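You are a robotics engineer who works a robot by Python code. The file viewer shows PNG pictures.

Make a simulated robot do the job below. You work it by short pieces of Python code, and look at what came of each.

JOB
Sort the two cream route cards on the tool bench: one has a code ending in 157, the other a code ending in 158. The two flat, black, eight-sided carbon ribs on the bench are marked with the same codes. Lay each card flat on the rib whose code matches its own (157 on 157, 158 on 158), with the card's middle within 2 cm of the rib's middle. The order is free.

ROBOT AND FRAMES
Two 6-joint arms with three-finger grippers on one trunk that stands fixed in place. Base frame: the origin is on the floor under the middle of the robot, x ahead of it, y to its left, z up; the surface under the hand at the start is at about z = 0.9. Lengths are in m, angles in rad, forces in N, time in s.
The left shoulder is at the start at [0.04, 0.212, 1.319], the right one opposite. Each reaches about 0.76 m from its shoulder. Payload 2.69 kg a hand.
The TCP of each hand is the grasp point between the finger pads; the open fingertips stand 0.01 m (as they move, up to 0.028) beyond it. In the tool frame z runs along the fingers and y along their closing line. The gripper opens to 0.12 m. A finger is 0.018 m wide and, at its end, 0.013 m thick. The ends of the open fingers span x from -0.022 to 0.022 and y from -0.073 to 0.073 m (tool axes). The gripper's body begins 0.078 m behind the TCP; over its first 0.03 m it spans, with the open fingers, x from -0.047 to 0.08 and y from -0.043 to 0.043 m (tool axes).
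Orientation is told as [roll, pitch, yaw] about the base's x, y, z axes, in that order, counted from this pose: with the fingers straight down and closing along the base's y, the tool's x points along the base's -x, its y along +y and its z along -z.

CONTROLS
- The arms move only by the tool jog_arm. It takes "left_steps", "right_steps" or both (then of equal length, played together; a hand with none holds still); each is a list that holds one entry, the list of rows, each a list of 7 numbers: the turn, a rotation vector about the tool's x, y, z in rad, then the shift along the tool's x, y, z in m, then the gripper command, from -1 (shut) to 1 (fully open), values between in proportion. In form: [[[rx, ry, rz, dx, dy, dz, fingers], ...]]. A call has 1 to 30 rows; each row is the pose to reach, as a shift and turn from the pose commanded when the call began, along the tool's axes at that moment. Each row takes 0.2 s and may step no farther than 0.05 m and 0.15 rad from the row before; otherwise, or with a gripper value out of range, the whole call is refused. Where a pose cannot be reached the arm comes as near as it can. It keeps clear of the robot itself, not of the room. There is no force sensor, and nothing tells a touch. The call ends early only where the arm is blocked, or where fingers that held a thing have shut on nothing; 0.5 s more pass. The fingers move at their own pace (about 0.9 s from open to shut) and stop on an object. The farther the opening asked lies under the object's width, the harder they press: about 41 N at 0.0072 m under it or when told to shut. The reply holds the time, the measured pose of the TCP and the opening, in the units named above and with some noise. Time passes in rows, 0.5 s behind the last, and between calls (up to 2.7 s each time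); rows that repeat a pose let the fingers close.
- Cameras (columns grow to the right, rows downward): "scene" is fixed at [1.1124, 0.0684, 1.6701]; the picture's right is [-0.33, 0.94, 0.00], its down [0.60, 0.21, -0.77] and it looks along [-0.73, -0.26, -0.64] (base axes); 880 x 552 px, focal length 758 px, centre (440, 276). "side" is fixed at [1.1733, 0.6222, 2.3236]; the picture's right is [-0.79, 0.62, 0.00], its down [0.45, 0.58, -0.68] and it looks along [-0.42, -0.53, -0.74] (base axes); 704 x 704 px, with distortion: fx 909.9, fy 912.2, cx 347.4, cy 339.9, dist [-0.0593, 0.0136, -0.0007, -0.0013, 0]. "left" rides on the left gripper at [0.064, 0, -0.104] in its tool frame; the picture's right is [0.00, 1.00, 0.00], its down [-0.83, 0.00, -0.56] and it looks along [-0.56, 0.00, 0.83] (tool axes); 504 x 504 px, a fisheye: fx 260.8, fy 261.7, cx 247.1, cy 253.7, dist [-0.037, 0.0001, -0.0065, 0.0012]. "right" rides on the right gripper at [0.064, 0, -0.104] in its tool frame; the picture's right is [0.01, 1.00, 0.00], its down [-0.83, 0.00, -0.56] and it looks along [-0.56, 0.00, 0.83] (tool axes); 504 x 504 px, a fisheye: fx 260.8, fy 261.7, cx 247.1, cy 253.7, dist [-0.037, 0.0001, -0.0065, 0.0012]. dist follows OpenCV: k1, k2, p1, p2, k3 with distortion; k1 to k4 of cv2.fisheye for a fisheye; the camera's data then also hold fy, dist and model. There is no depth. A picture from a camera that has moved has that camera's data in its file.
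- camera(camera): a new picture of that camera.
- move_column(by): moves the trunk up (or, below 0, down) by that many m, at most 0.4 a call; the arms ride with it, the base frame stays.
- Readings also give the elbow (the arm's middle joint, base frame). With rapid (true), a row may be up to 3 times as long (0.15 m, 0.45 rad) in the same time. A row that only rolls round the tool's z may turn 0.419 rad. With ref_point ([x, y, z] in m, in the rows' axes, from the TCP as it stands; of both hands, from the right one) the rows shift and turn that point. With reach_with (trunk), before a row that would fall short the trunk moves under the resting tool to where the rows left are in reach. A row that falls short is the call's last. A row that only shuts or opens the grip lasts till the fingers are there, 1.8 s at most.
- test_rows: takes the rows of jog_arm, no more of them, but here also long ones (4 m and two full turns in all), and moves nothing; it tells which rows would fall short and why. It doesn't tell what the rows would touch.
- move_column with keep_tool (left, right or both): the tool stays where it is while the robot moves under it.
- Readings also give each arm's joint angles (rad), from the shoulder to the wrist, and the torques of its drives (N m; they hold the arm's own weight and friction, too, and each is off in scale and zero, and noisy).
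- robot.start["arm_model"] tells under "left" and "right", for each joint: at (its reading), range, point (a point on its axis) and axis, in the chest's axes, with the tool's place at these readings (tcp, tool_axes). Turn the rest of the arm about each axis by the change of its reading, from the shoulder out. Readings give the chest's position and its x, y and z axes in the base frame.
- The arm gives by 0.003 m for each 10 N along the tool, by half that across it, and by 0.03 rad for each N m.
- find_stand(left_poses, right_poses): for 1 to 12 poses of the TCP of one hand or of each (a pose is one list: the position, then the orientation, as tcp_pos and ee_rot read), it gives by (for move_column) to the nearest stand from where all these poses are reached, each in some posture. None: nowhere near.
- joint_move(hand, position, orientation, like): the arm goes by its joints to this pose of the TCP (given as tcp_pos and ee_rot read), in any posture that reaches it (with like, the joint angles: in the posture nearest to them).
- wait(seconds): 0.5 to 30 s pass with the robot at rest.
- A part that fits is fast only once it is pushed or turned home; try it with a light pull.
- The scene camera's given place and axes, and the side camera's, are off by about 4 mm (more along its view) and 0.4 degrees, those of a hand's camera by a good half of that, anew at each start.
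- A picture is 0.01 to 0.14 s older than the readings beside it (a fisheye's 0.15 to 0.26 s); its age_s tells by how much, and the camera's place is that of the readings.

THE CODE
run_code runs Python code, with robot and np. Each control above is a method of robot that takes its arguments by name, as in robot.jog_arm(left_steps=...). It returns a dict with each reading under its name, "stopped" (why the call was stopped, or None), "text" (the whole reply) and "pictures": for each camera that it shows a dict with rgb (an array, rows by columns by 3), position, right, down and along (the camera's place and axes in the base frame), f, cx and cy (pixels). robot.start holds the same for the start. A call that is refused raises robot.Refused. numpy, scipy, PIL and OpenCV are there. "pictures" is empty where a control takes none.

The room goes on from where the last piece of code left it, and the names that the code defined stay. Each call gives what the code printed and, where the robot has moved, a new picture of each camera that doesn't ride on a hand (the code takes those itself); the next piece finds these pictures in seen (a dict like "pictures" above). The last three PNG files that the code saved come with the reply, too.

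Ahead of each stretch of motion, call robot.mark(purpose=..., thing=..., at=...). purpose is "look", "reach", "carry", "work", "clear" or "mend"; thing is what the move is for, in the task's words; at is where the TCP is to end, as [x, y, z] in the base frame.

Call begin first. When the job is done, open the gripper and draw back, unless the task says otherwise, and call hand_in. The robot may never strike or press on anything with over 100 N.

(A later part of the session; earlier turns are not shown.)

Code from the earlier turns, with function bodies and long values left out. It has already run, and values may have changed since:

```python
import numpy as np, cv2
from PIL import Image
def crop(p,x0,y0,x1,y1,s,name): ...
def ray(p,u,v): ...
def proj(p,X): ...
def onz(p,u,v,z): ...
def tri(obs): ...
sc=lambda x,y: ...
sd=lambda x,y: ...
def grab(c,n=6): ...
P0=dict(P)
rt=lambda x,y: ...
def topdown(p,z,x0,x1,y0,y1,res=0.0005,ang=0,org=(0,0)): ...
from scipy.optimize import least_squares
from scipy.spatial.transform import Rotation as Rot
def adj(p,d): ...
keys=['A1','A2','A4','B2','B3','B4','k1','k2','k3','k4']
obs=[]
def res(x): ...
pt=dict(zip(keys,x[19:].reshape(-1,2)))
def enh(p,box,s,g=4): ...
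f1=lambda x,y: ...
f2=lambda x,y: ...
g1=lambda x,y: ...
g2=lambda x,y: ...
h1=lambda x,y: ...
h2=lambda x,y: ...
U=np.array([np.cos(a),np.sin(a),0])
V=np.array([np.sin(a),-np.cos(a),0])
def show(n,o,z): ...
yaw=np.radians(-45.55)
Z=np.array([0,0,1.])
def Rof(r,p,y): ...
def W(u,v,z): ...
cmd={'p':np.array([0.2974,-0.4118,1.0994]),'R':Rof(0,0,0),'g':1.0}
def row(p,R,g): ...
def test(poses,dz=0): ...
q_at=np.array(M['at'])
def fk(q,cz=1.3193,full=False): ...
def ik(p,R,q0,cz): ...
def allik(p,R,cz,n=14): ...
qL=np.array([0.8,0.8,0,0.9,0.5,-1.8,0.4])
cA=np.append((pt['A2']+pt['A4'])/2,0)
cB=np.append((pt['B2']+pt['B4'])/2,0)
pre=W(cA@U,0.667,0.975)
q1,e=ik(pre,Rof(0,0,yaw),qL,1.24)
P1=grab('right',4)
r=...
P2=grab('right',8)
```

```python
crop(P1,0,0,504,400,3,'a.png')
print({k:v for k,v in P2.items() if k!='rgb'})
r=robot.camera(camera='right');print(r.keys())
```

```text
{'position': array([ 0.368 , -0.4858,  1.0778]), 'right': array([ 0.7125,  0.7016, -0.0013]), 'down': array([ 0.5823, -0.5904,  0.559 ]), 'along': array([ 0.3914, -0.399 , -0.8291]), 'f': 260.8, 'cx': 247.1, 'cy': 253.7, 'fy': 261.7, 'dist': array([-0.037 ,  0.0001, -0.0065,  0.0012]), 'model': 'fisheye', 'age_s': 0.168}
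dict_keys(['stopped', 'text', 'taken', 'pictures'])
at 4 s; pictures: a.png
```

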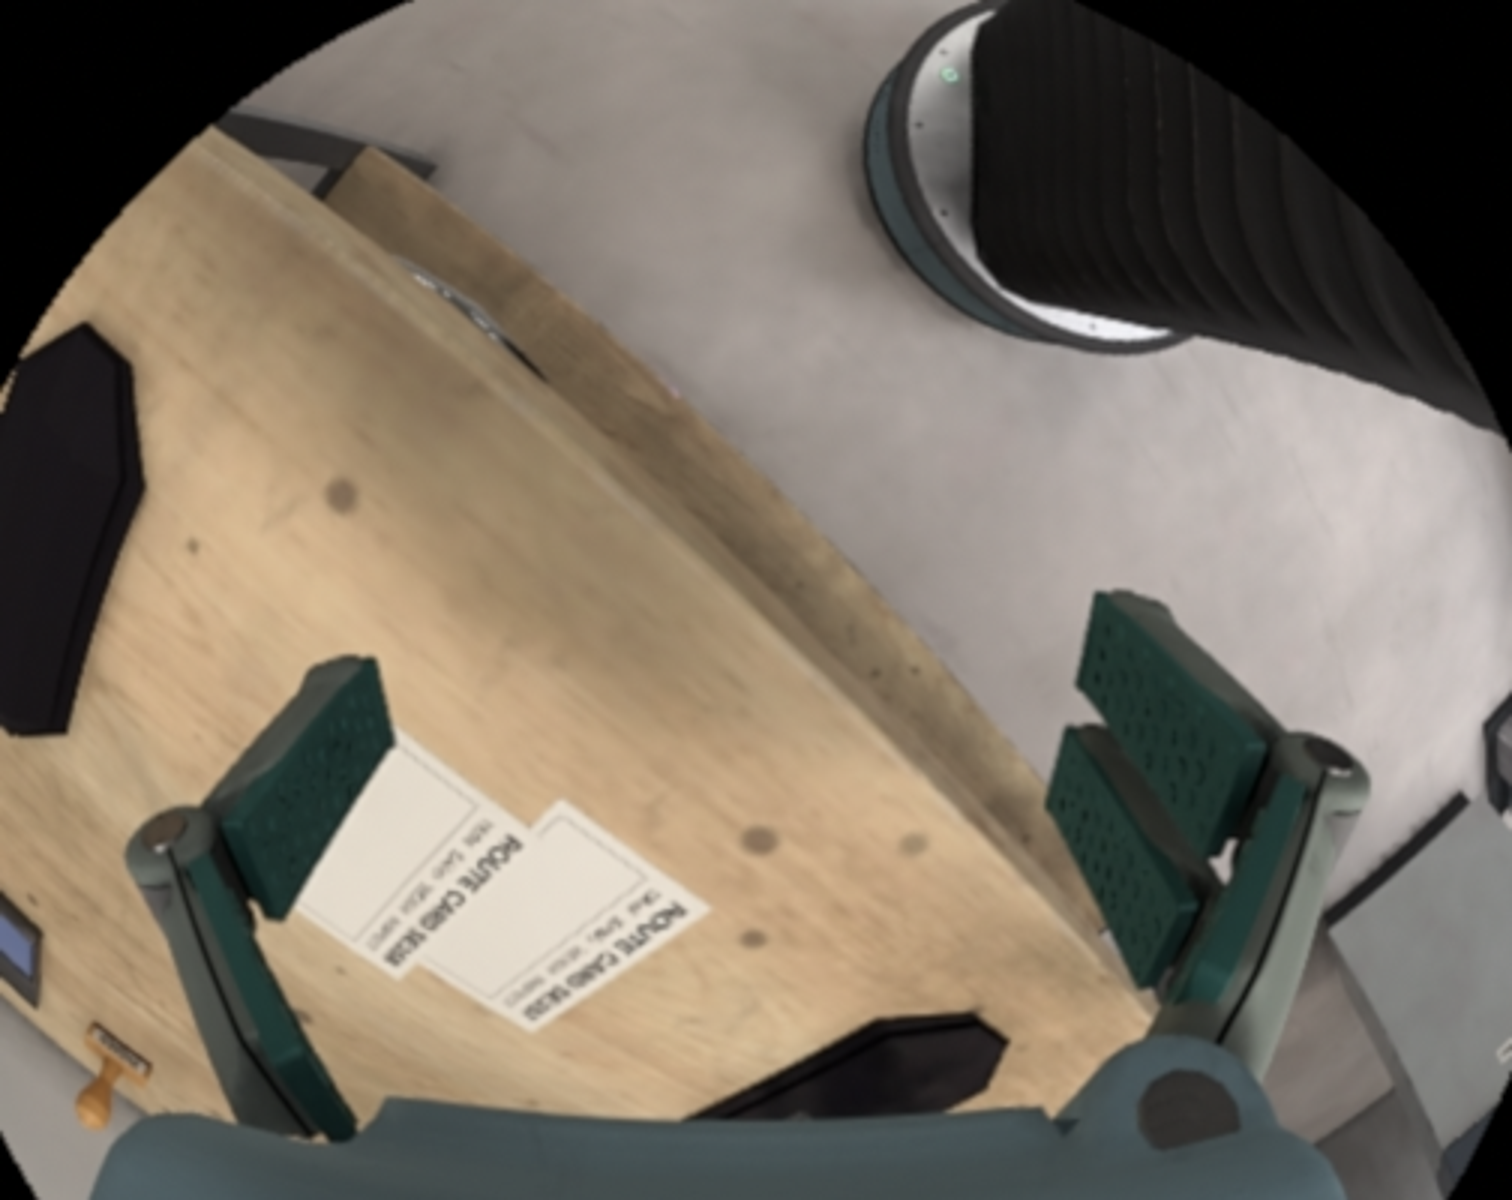

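```python
t3=lambda x,y:(x/3-.5,y/3-.5)
o1={'A4':(397,981),'B2':(561,798),'B3':(711,909),'B4':(531,1032),'k1':(760,840),'k2':(753,939),'k3':(341,496)}
o2={'A1':(621,873),'A2':(580,448),'A4':(869,874),'B2':(879,362),'B3':(1173,403),'k1':(1140,254),'k2':(1242,424),'k3':(337,257),'k4':(782,1037)}
obs2=obs+[(3,keys.index(k),t3(*v)) for k,v in o1.items()]+[(4,keys.index(k),t3(*v)) for k,v in o2.items()]
def cR(p): return np.stack([p['right'],p['down'],p['along']],1)
# nominal camera in the tool frame
Rt=Rof(-0.001,-0.001,-0.797);camT=dict(P2);camT['position']=np.array([0.064,0,-0.104])
for k in ['right','down','along']: camT[k]=0.5*(Rt.T@P2[k]+Rof(.003,0,0).T@P0['right'][k])
print(Rt.T@(P2['position']-[0.4118,-0.5321,0.9746]),cR(camT))
def mount(p,d): R=cR(p);return adj(p,np.concatenate([R@d[:3],R@d[3:]]))
fa=lambda x,y:(30+x/7-.5,190+y/7-.5);fb=lambda x,y:(330+x/7-.5,185+y/7-.5)
tips=[((.009,-.06),fa(667,203)),((-.009,-.06),fa(714,407)),((.022,.06),fb(246,85)),((.004,.06),fb(197,303)),((-.004,.06),fb(177,400)),((-.022,.06),fb(127,588))]
def mk(x):
    cs=[adj(P0['scene'],x[:6]),adj(P0['side'],x[6:12])]
    for j,p in enumerate([P0['right'],P1,P2]): cs.append(adj(mount(p,x[12:18]),x[18+6*j:24+6*j]))
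    return cs
def res(x):
    cs=mk(x);z=x[36];pts=x[38:].reshape(-1,2)
    r=[(proj(cs[c],[*pts[i],z])[0]-uv)/0.5 for c,i,uv in obs2]
    ct=mount(camT,x[12:18])
    r+=[(proj(ct,[*a,x[37]])[0]-uv)/0.7 for a,uv in tips]
    sig=np.array(([.004]*3+[.006]*3)*2+[.002]*3+[.004]*3+([.0006]*3+[.001]*3)*3)
    return np.concatenate(r+[x[:36]/sig,[(x[37]-.01)/.0005]])
x0=np.concatenate([np.zeros(36),[0.898,.01],np.array([pt[k] for k in keys]).ravel()])
s=least_squares(res,x0);x=s.x;C=np.linalg.inv(s.jac.T@s.jac)
print(x[:36].reshape(6,6),x[36:38],np.sqrt(C[36,36]),s.cost)
pt=dict(zip(keys,x[38:].reshape(-1,2)));Q=mk(x);ZT=x[36];HM=x[12:18].copy();CT=mount(camT,HM)
for k in keys: print(k,round(pt[k]@U[:2],4),round(pt[k]@V[:2],4))
for a,uv in tips:
    o,d=ray(CT,*uv);print(a,o+d*(a[1]-o[1])/d[1])
```

```text
[ 0.0636  0.0009 -0.1033] [[ 0.004  -0.8304 -0.5571]
 [ 1.      0.0043  0.0007]
 [ 0.0018 -0.5571  0.8304]]
[[-0.0016 -0.0023  0.0007  0.0029  0.0025 -0.005 ]
 [ 0.0004  0.001   0.0013  0.0013  0.0027  0.0037]
 [ 0.0019 -0.0001  0.0031  0.0001  0.0065 -0.0023]
 [ 0.0004  0.      0.0003 -0.0001 -0.0004  0.0003]
 [ 0.      0.0002 -0.0004  0.0003  0.0003  0.0001]
 [-0.0003 -0.0001  0.0001  0.      0.0001 -0.0002]] [0.8972 0.0099] 0.00101672654483509 15.989711100449625
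A1 -0.1119 0.7668
A2 -0.1126 0.6394
A4 -0.0355 0.7668
B2 -0.0451 0.6187
B3 0.0313 0.6183
B4 0.0316 0.745
k1 0.0184 0.5811
k2 0.0551 0.619
k3 -0.1716 0.5828
k4 -0.0586 0.853
(0.009, -0.06) [ 0.009  -0.06    0.0097]
(-0.009, -0.06) [-0.0086 -0.06    0.0095]
(0.022, 0.06) [0.0217 0.06   0.0098]
(0.004, 0.06) [0.0041 0.06   0.0102]
(-0.004, 0.06) [-0.004   0.06    0.0096]
(-0.022, 0.06) [-0.0218  0.06    0.0097]
at 4 s; pictures: none, as the robot has not moved
```

```python
from scipy.spatial.transform import Slerp
from scipy.interpolate import PchipInterpolator
gw=lambda w:w/0.06-1
LOG=[]
def uvz(p): p=np.array(p);return np.array([p@U,p@V,p[2]])
def rep(r):
    LOG.append(r);print('t',r['t'],'stopped',r['stopped'],'uvz',uvz(r['right_tcp_pos']),'cmd',uvz(cmd['p']),'rot',r['right_ee_rot'],'w',r['right_width'],'\n q',r['right_joint angles'],'tau',r['right_joint torques'],'chest',r['chest position'][2])
def play(poses):
    rows=[row(*a) for a in poses]
    r=robot.jog_arm(right_steps=[rows]);p,R,g=poses[-1];cmd.update(p=np.array(p),R=R,g=g);rep(r);return r
def path(wps):
    # wps: (rows since last, p, R, g); smooth curve through them
    ts=np.cumsum([0]+[w[0] for w in wps])
    vals=np.array([np.r_[uvz(cmd['p']),0,0,0,cmd['g']]]+[np.r_[uvz(w[1]),Rot.from_matrix(cmd['R'].T@w[2]).as_rotvec(),w[3]] for w in wps])
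    f=PchipInterpolator(np.r_[-1,ts,ts[-1]+1],np.vstack([vals[0],vals,vals[-1]]))
    return [(W(*v[:3]),cmd['R']@Rot.from_rotvec(v[3:6]).as_matrix(),float(np.clip(v[6],-1,1))) for v in f(np.arange(1,ts[-1]+1))]
yA=yaw+0.004
robot.mark(purpose='reach',thing='route card 158',at=[float(t) for t in W(-.074,0.667,0.92)])
play(path([(5,W(-.0737,.667,.926),Rof(0,0,yA),gw(.085))]))
P3=grab('right',6);crop(P3,100,160,400,400,5,'a.png')
```

```text
t 5.0 stopped None uvz [-0.0735  0.6677  0.926 ] cmd [-0.0737  0.667   0.926 ] rot [-0.003, 0.003, -0.791] w 0.0852 
 q [0.768, 0.77, 0.0, 0.951, 0.546, -1.843, 0.36] tau [10.81, 9.37, -0.27, 4.85, 0.05, 0.04, 0.08] chest 1.2381
at 5 s; pictures: scene, side, a.png
```

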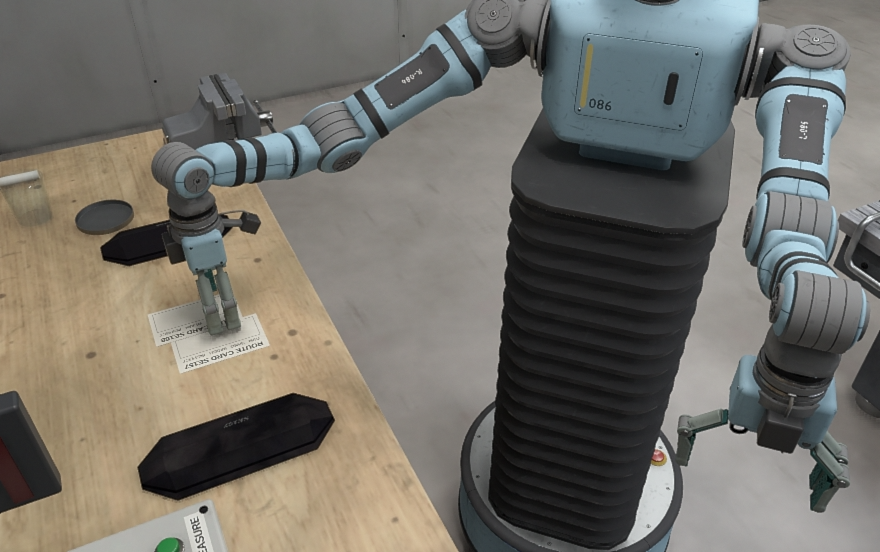

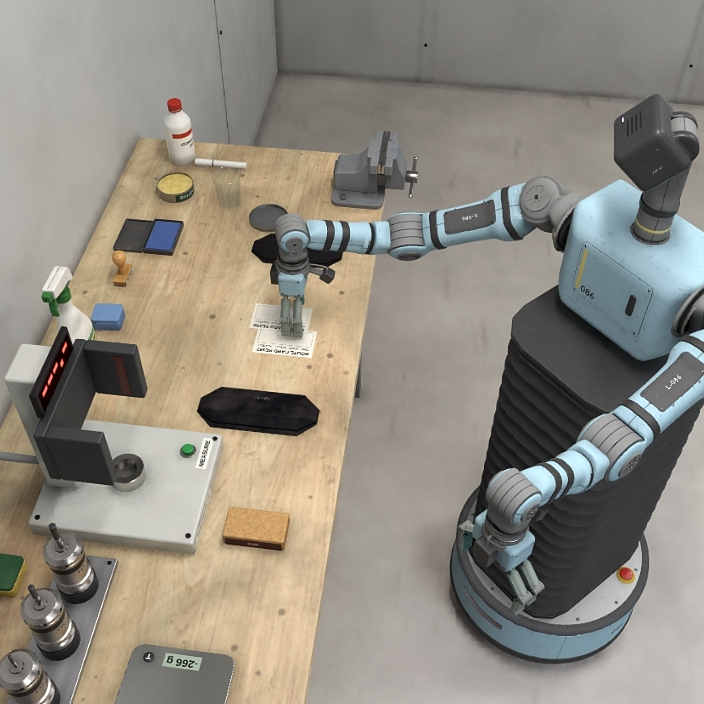

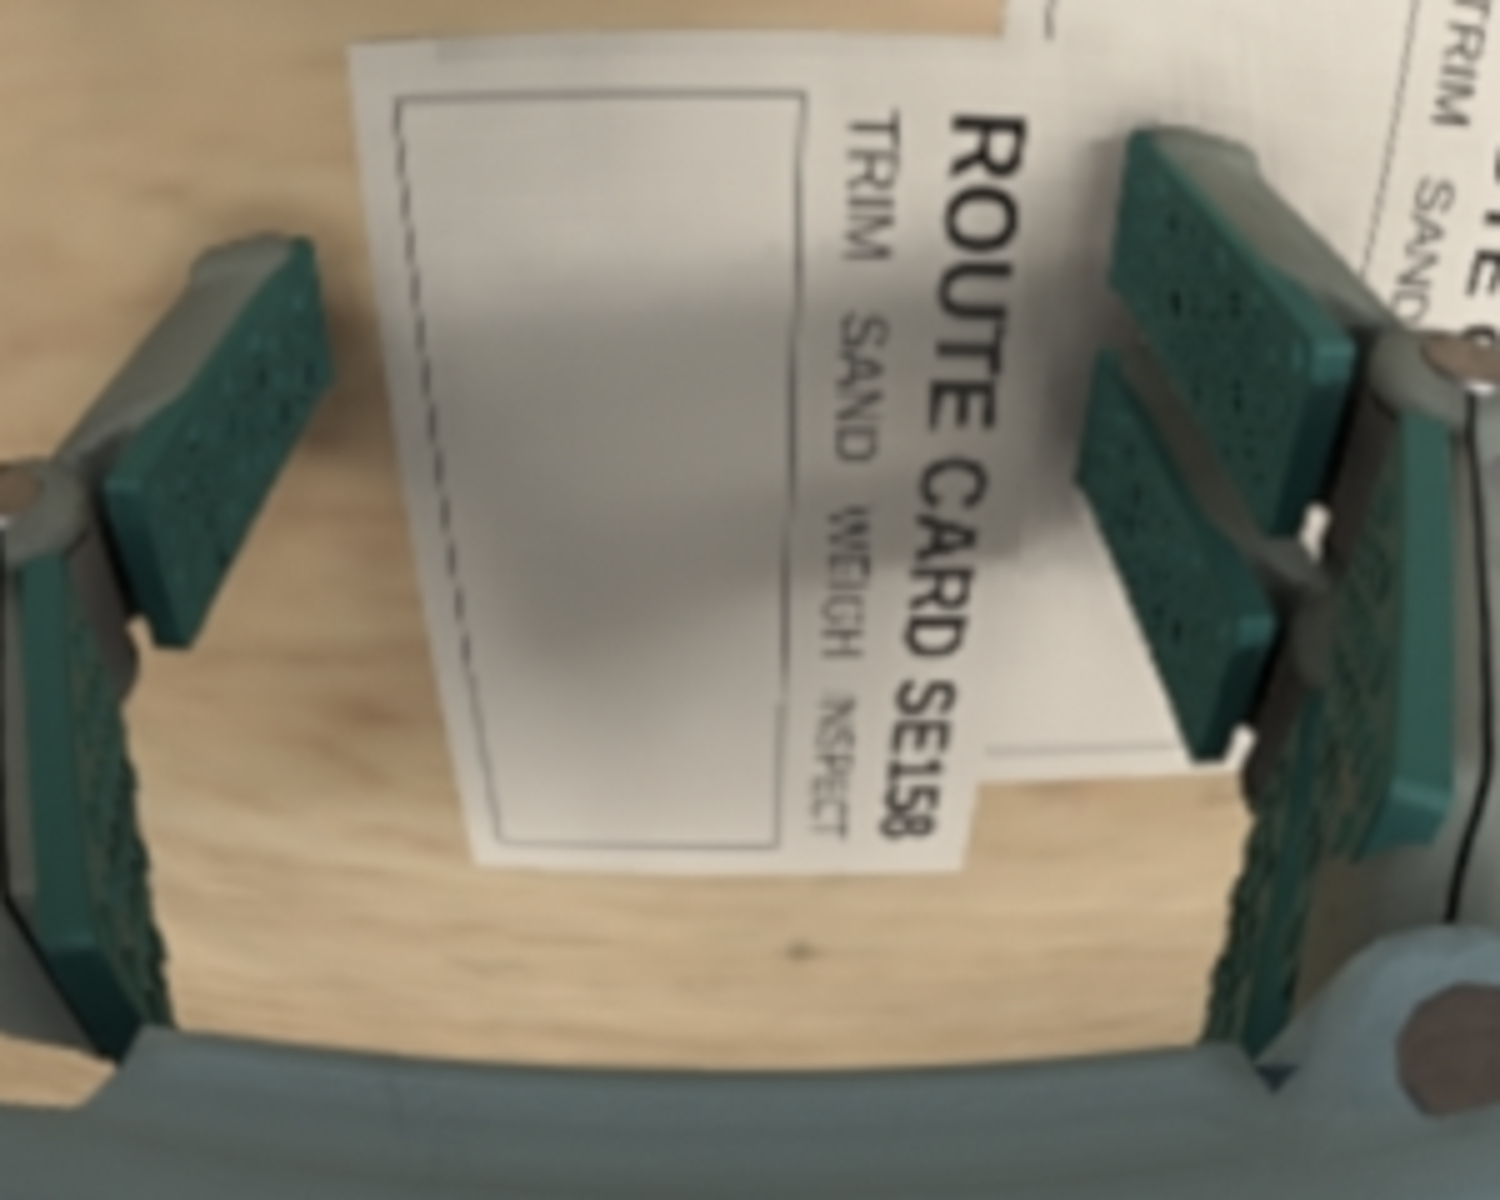

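```python
c5=lambda x,y:(100+x/5-.5,160+y/5-.5)
for y_,uv in [(-.0426,(312,237)),(-.0426,(335,385)),(.0426,(1131,130)),(.0426,(1107,283)),(.0426,(1095,350)),(.0426,(1074,480))]:
    o,d=ray(CT,*c5(*uv));print(o+d*(y_-o[1])/d[1])
q3=mount(P3,HM)
for uv in [(346,44),(474,865),(963,872)]:
    X=onz(q3,*c5(*uv),ZT);print(uvz(X),onz(CT,*c5(*uv),0.926-ZT))
```

```text
[ 0.0093 -0.0426  0.0217]
[-0.0089 -0.0426  0.0217]
[0.0219 0.0426 0.0215]
[0.004  0.0426 0.0224]
[-0.0045  0.0426  0.0229]
[-0.0217  0.0426  0.0225]
[-0.112   0.6389  0.8972] [ 0.0285 -0.0386  0.0288]
[-0.1112  0.767   0.8972] [-0.1012 -0.0386  0.0288]
[-0.0334  0.7677  0.8972] [-0.1021  0.0399  0.0288]
at 5 s; pictures: none, as the robot has not moved
```

```python
RA=Rof(0.005,-0.001,yA)
pA=W(-.0735,.667,.9195)
robot.mark(purpose='reach',thing='route card 158',at=[float(t) for t in pA])
play([(W(-.0735,.667,.9215),RA,gw(.085)),(pA,RA,gw(.085)),(pA,RA,gw(.074))])
P4=grab('right',6);crop(P4,100,140,400,380,5,'a.png')
```

```text
t 6.1 stopped None uvz [-0.0737  0.6665  0.9259] cmd [-0.0735  0.667   0.9195] rot [0.003, -0.006, -0.79] w 0.0746 
 q [0.759, 0.771, 0.0, 0.951, 0.553, -1.829, 0.36] tau [6.56, 6.4, -0.09, 2.47, 0.25, -0.22, 0.09] chest 1.2381
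at 6 s; pictures: scene, side, a.png
```

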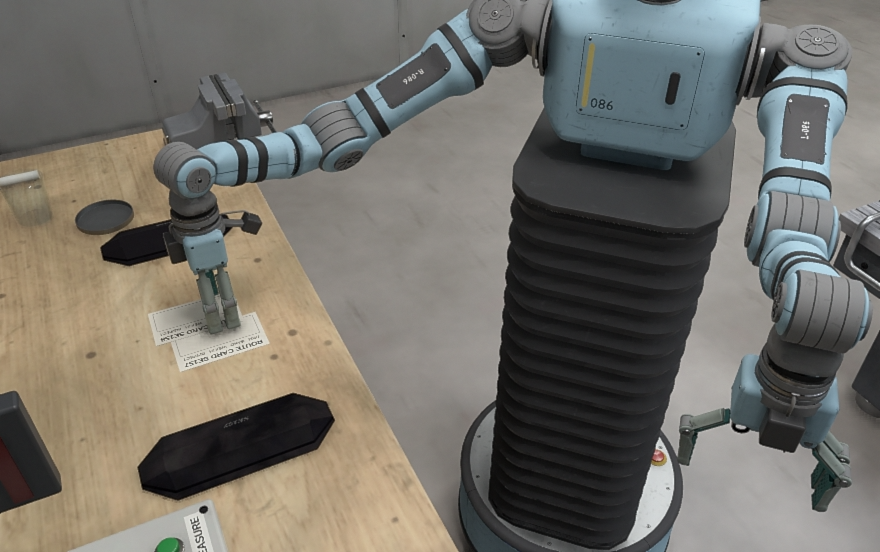

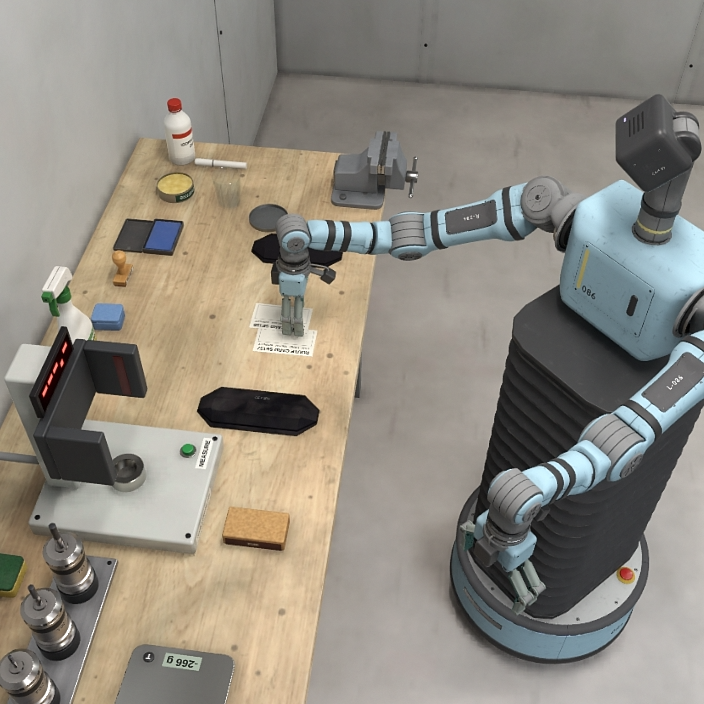

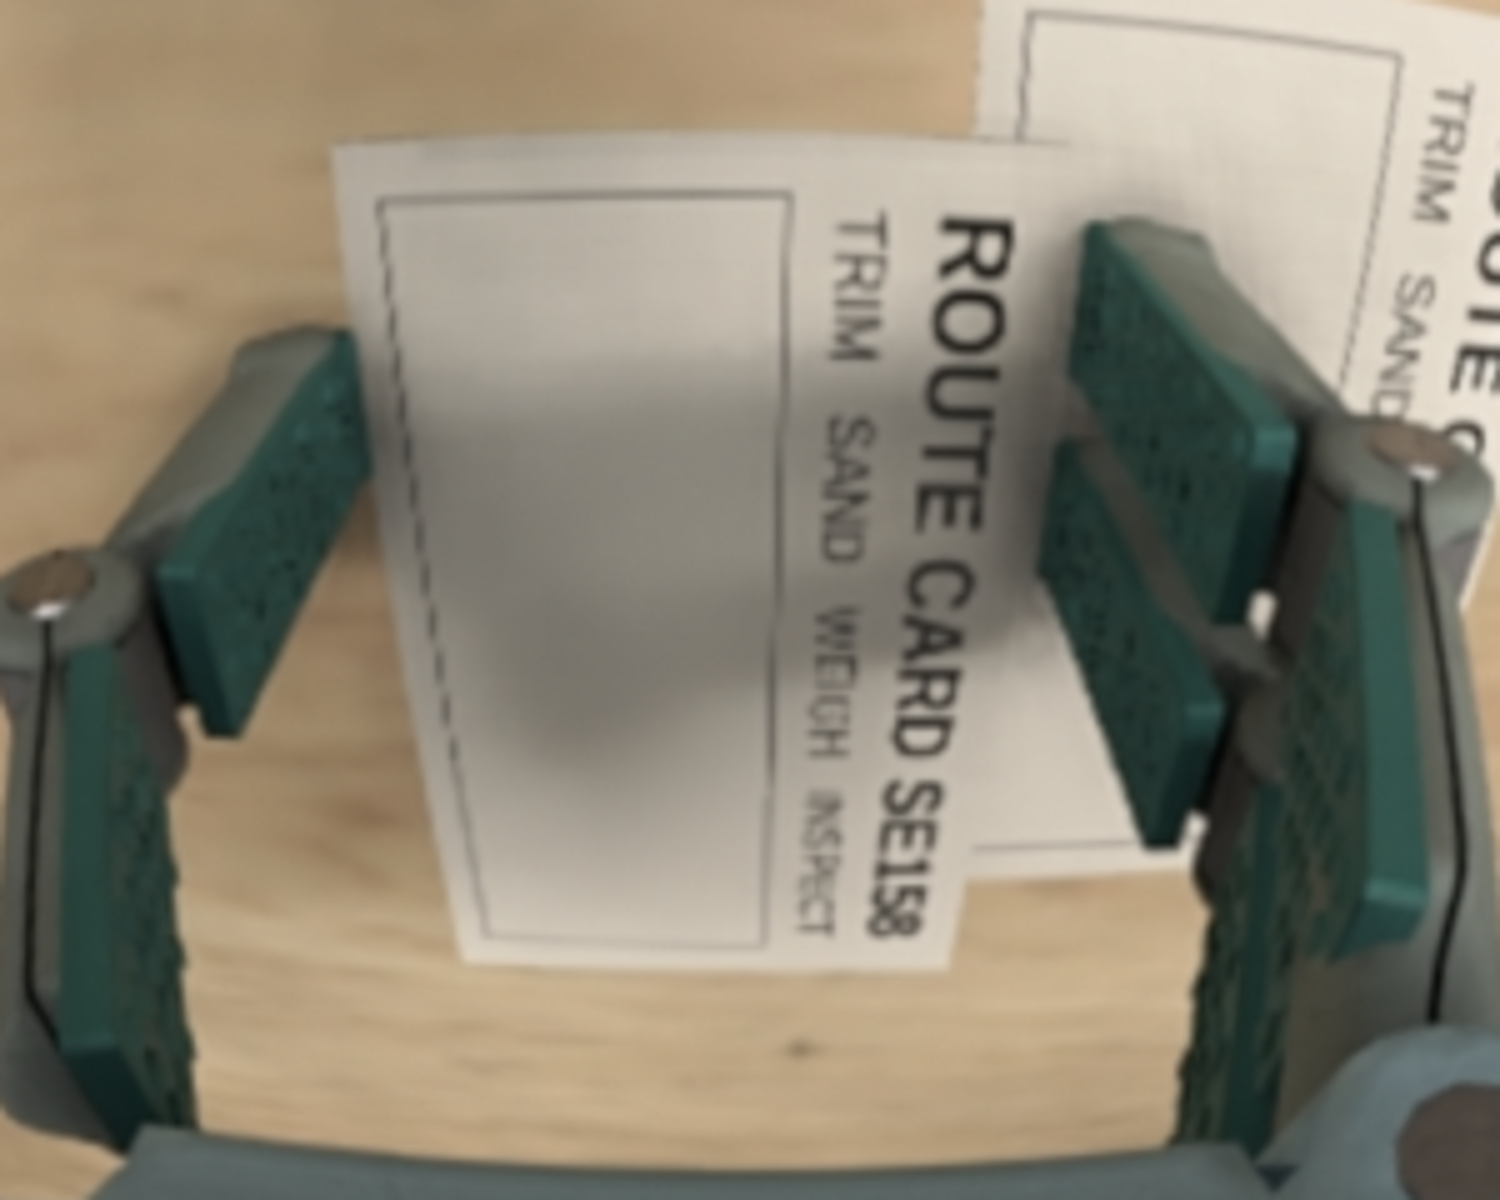

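```python
robot.mark(purpose='carry',thing='route card 158',at=[float(t) for t in W(-.296,.667,.942)])
play(path([(2,W(-.0735,.667,.928),RA,cmd['g']),(3,W(-.078,.667,.952),RA,cmd['g'])]))
P5=grab('right',4);crop(P5,0,80,504,400,3,'a.png')
```

```text
t 7.5 stopped None uvz [-0.0793  0.6682  0.9529] cmd [-0.078  0.667  0.952] rot [0.005, -0.005, -0.79] w 0.0735 
 q [0.787, 0.803, 0.0, 1.005, 0.574, -1.908, 0.37] tau [11.02, 9.37, -0.05, 4.86, 0.03, -0.03, 0.07] chest 1.2387
at 7 s; pictures: scene, side, a.png
```

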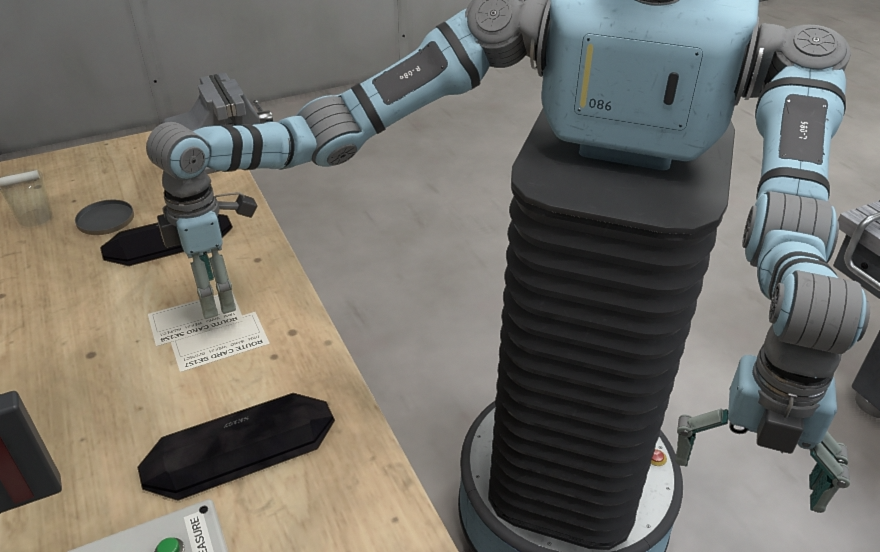

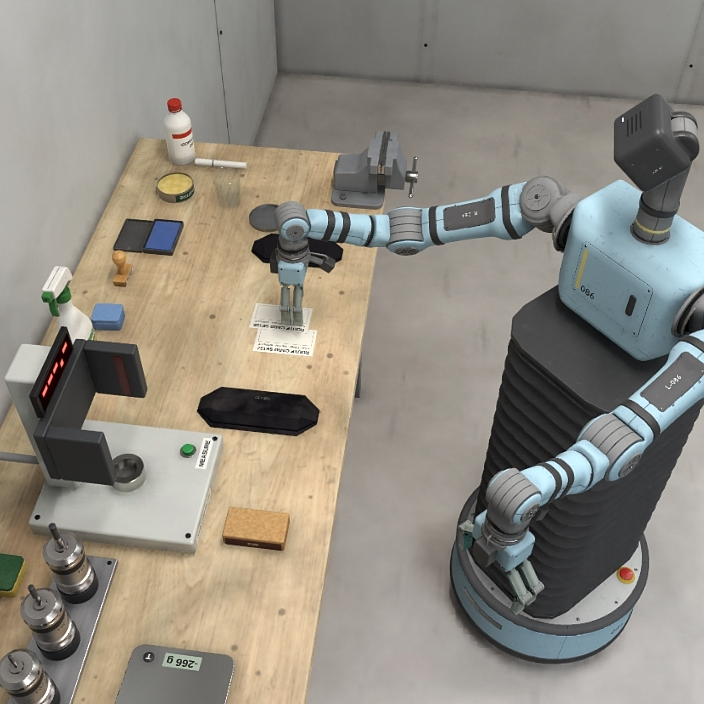

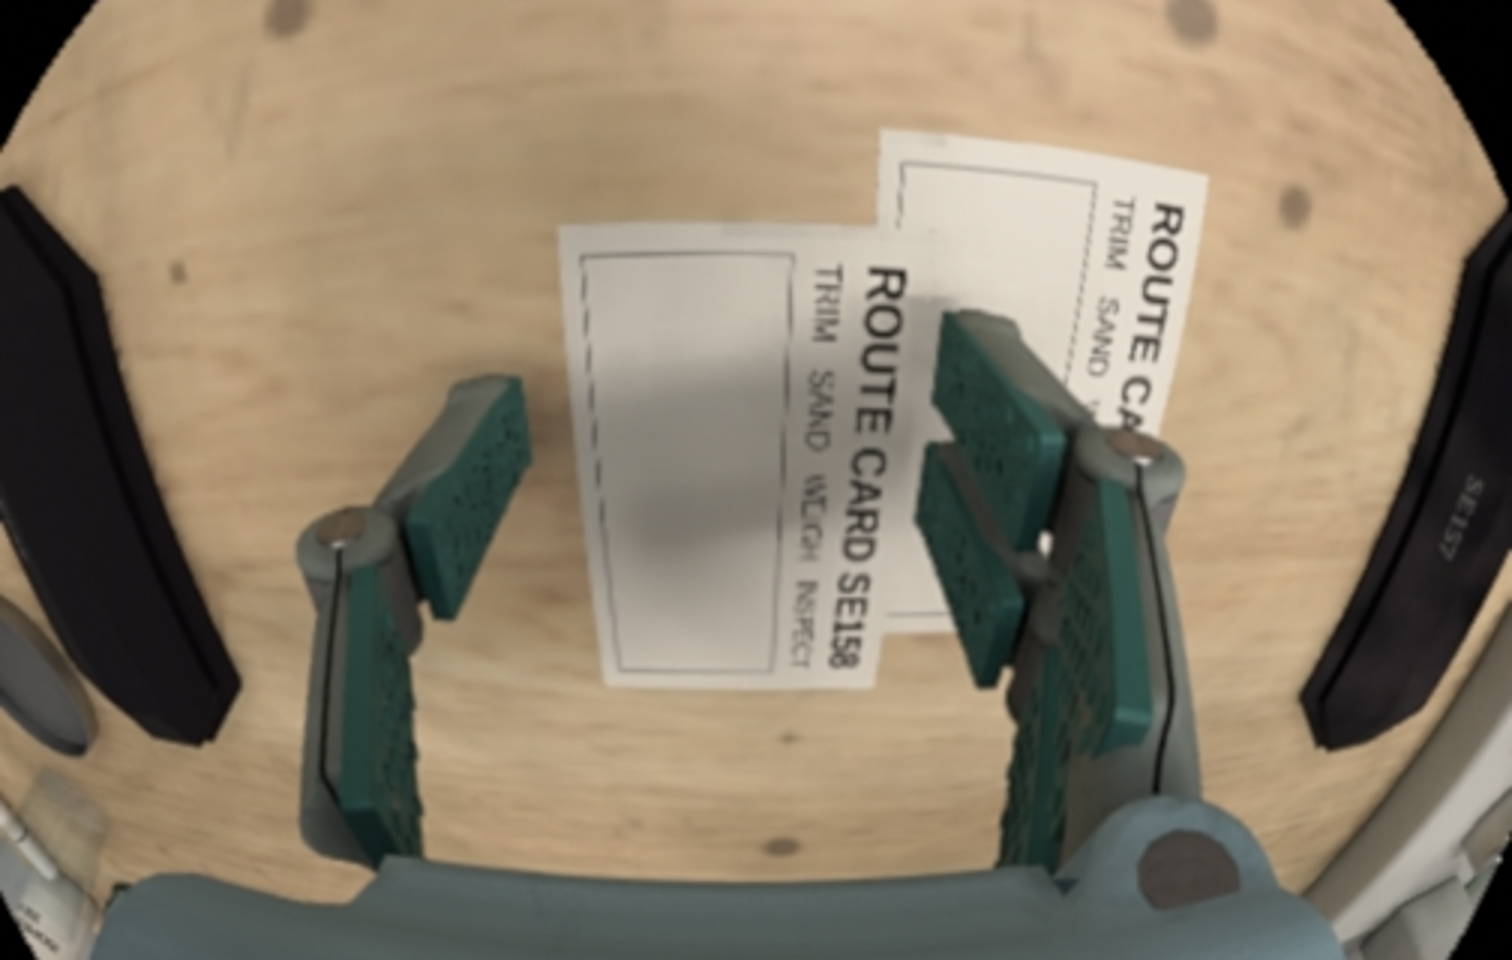

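```python
from scipy.ndimage import map_coordinates, gaussian_filter
def td(p,z,u0,u1,v0,v1,res=0.0002):
    us=np.arange(u0,u1,res);vs=np.arange(v0,v1,res);A,B=np.meshgrid(us,vs)
    Wd=A.reshape(-1,1)*U+B.reshape(-1,1)*V+z*Z
    uv=proj(p,Wd).astype(np.float32)
    return cv2.remap(p['rgb'],uv[:,0].reshape(A.shape),uv[:,1].reshape(A.shape),cv2.INTER_CUBIC)
ims=[td(mount(p,HM),0.901,-.13,-.01,.61,.80) for p in [P3,P4,P5]]
Image.fromarray(np.hstack(ims)).save('a.png')
S1=grab('scene',8)
a=P0['scene']['rgb'][280:380,140:280].astype(float);b=S1['rgb'][280:380,140:280].astype(float)
Image.fromarray(np.clip(128+2*(b-a),0,255).astype(np.uint8)).resize((1260,900),Image.BICUBIC).save('b.png')
def st(p,box,s):
    a=p['rgb'][box[1]:box[3],box[0]:box[2]].astype(float);a=np.clip((a-60)*1.7,0,255)
    return np.array(Image.fromarray(a.astype(np.uint8)).resize((a.shape[1]*s,a.shape[0]*s),Image.BICUBIC))
Image.fromarray(np.hstack([st(P4,(145,155,205,275),10),st(P4,(280,155,345,275),10)])).save('c.png')
```

```text
at 7 s; pictures: a.png, b.png, c.png
```

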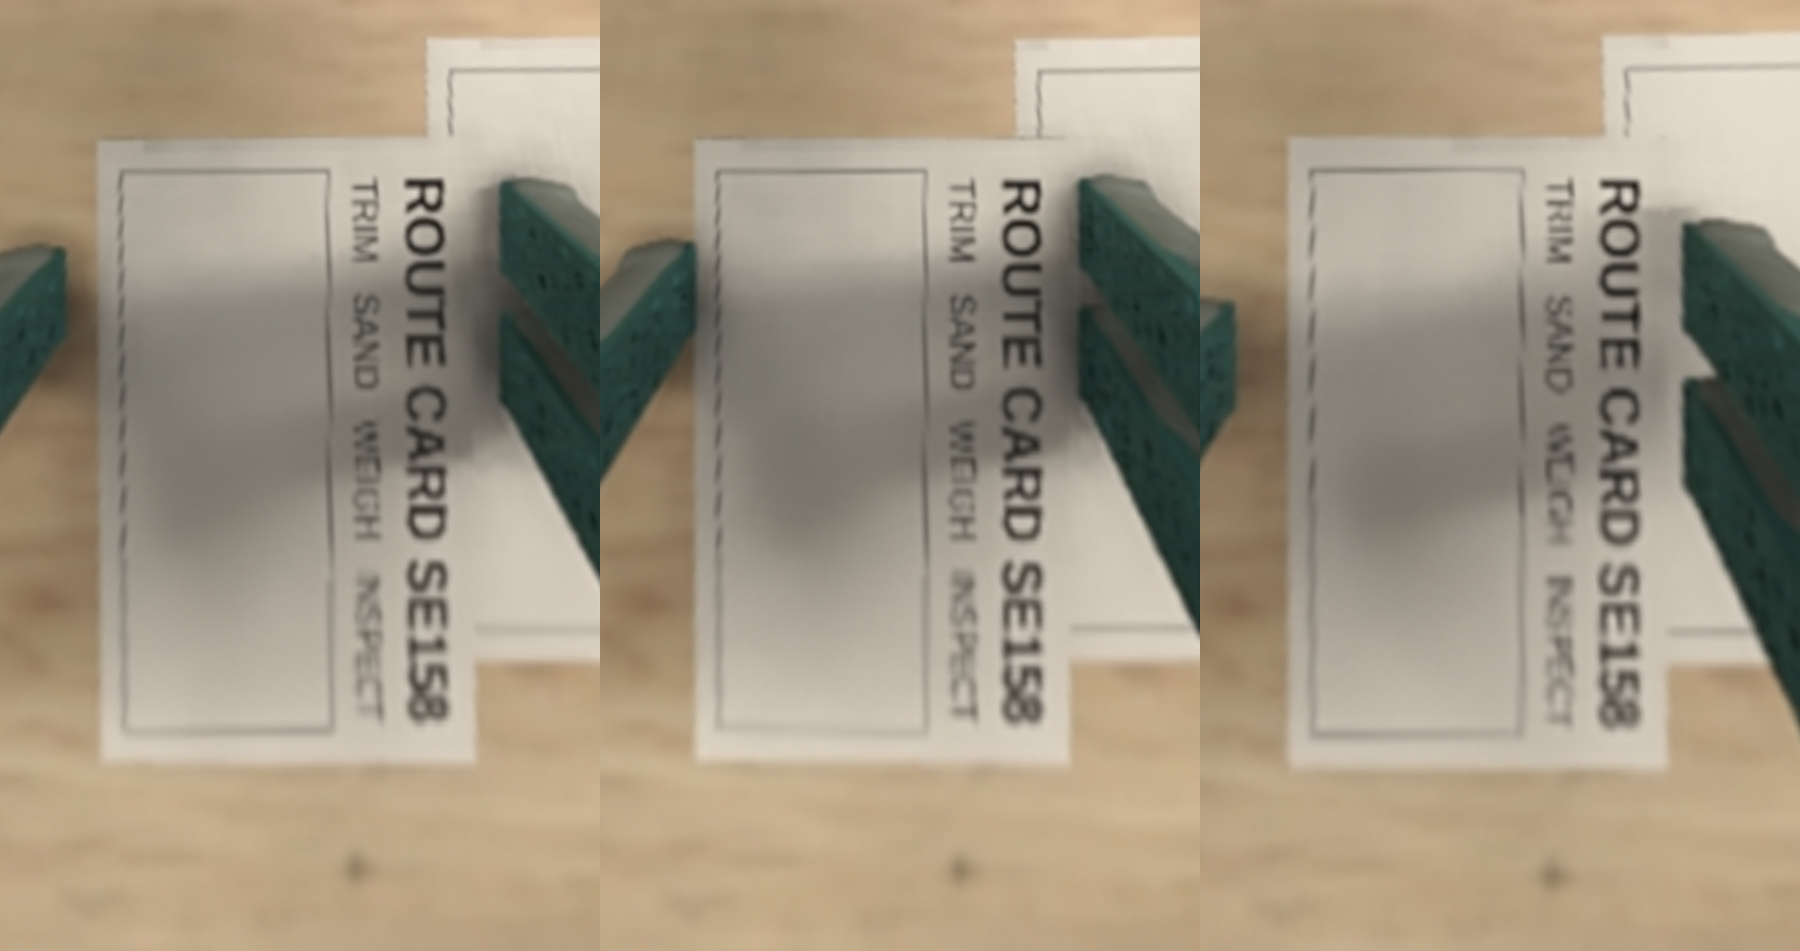

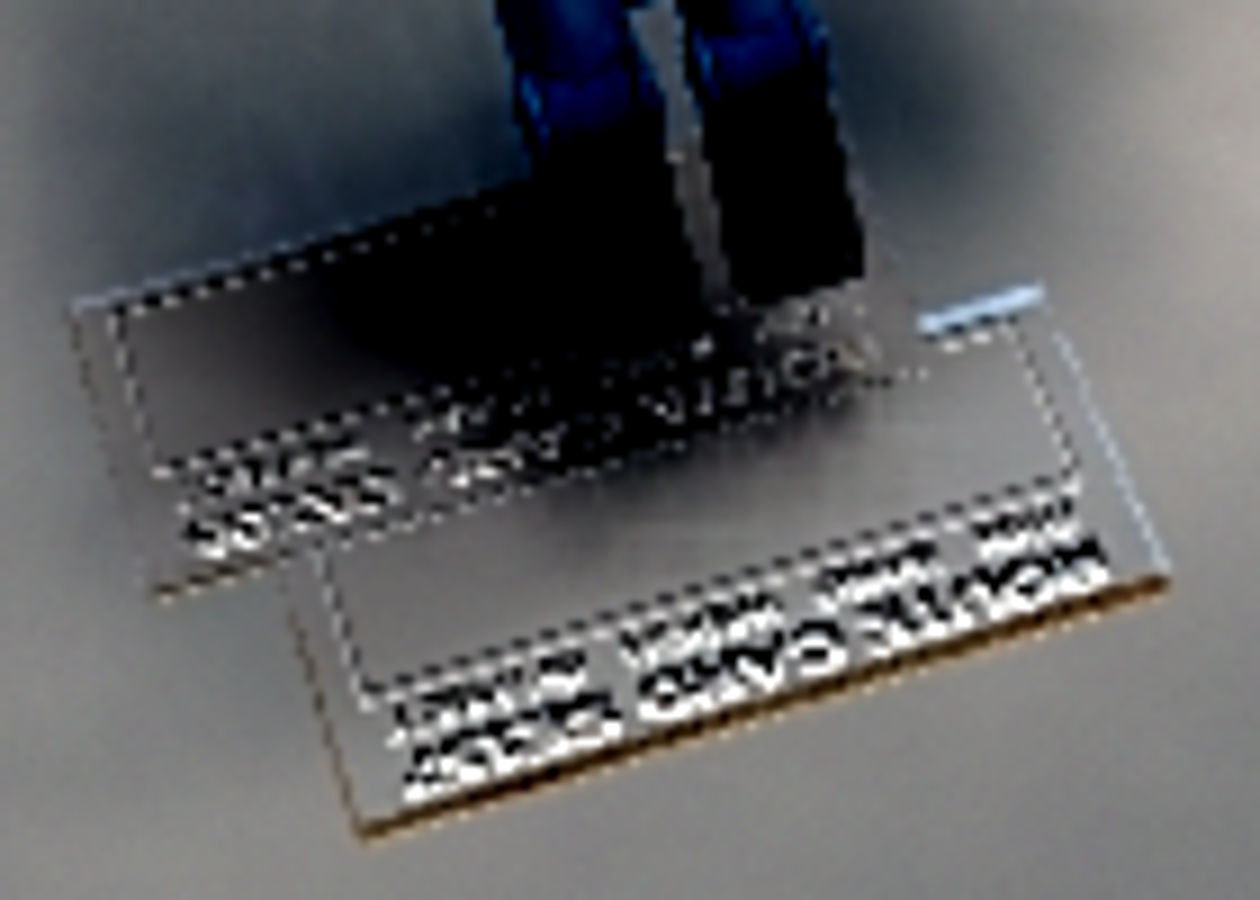

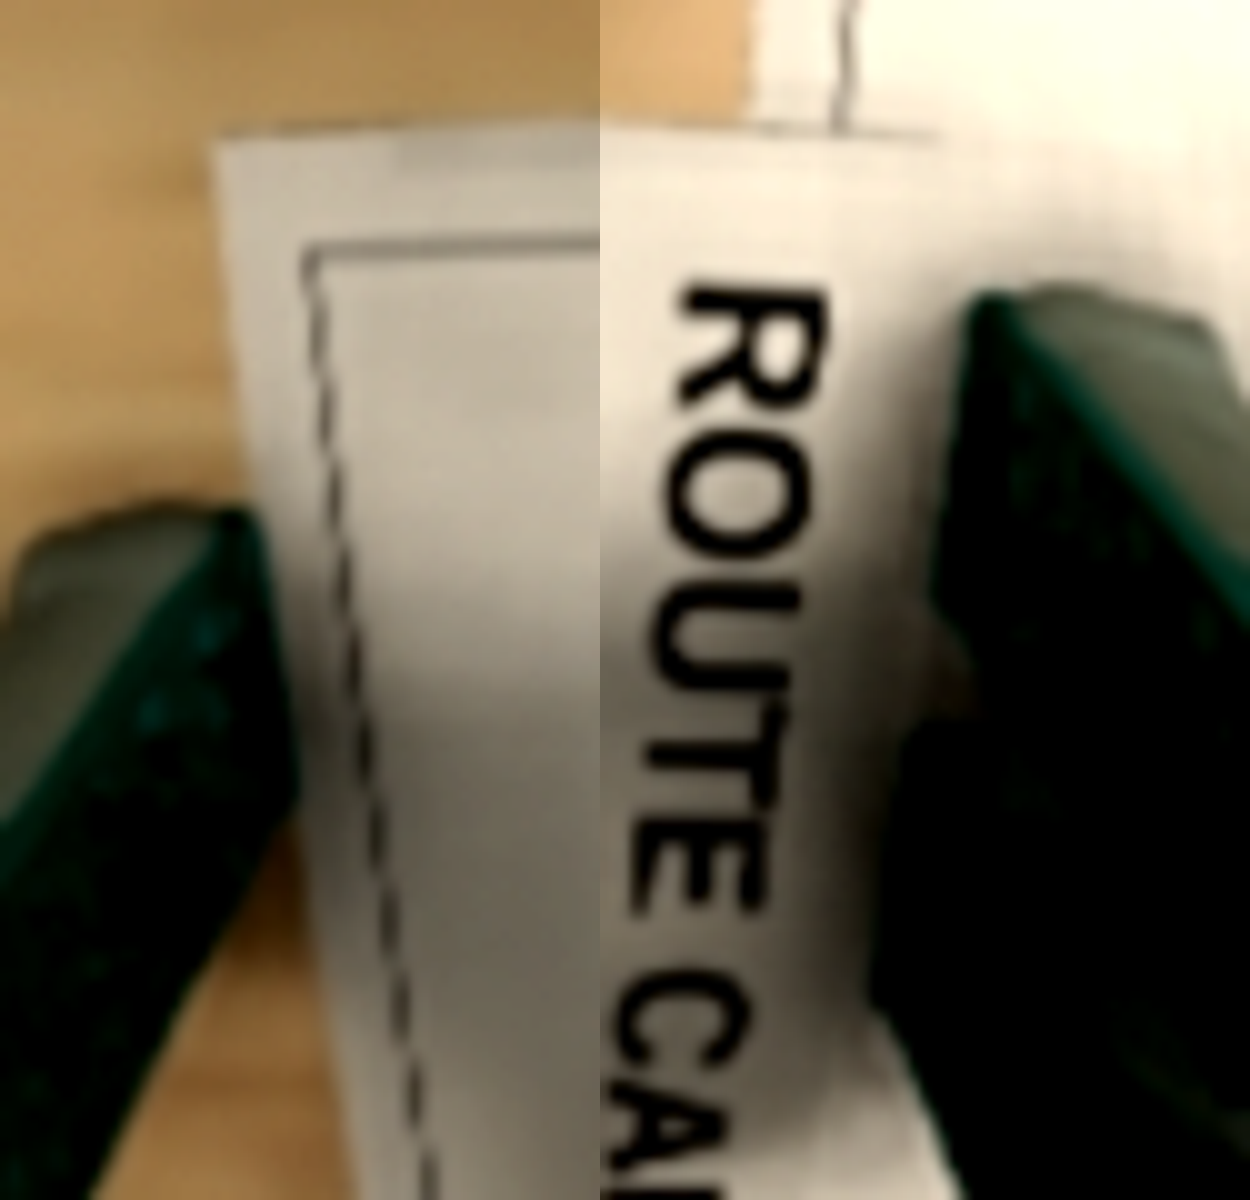

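```python
ZT=0.901
RA=Rof(0.003,0.002,yaw+0.001)
pA=W(-.0745,.6665,.9222)
robot.mark(purpose='mend',thing='route card 158',at=[float(t) for t in pA])
play(path([(3,W(-.0745,.6665,.927),RA,gw(.082)),(2,pA,RA,gw(.082))])+[(pA,RA,gw(.070))])
P6=grab('right',6);crop(P6,100,140,400,380,5,'a.png')
Image.fromarray(td(mount(P6,HM),0.901,-.13,-.01,.61,.80)).save('b.png')
```

```text
t 9.2 stopped None uvz [-0.0745  0.6668  0.9257] cmd [-0.0745  0.6665  0.9222] rot [0.006, -0.003, -0.792] w 0.0702 
 q [0.754, 0.777, 0.0, 0.963, 0.564, -1.834, 0.365] tau [8.04, 7.15, -0.14, 2.98, 0.01, -0.08, 0.09] chest 1.2382
at 9 s; pictures: scene, side, a.png, b.png
```

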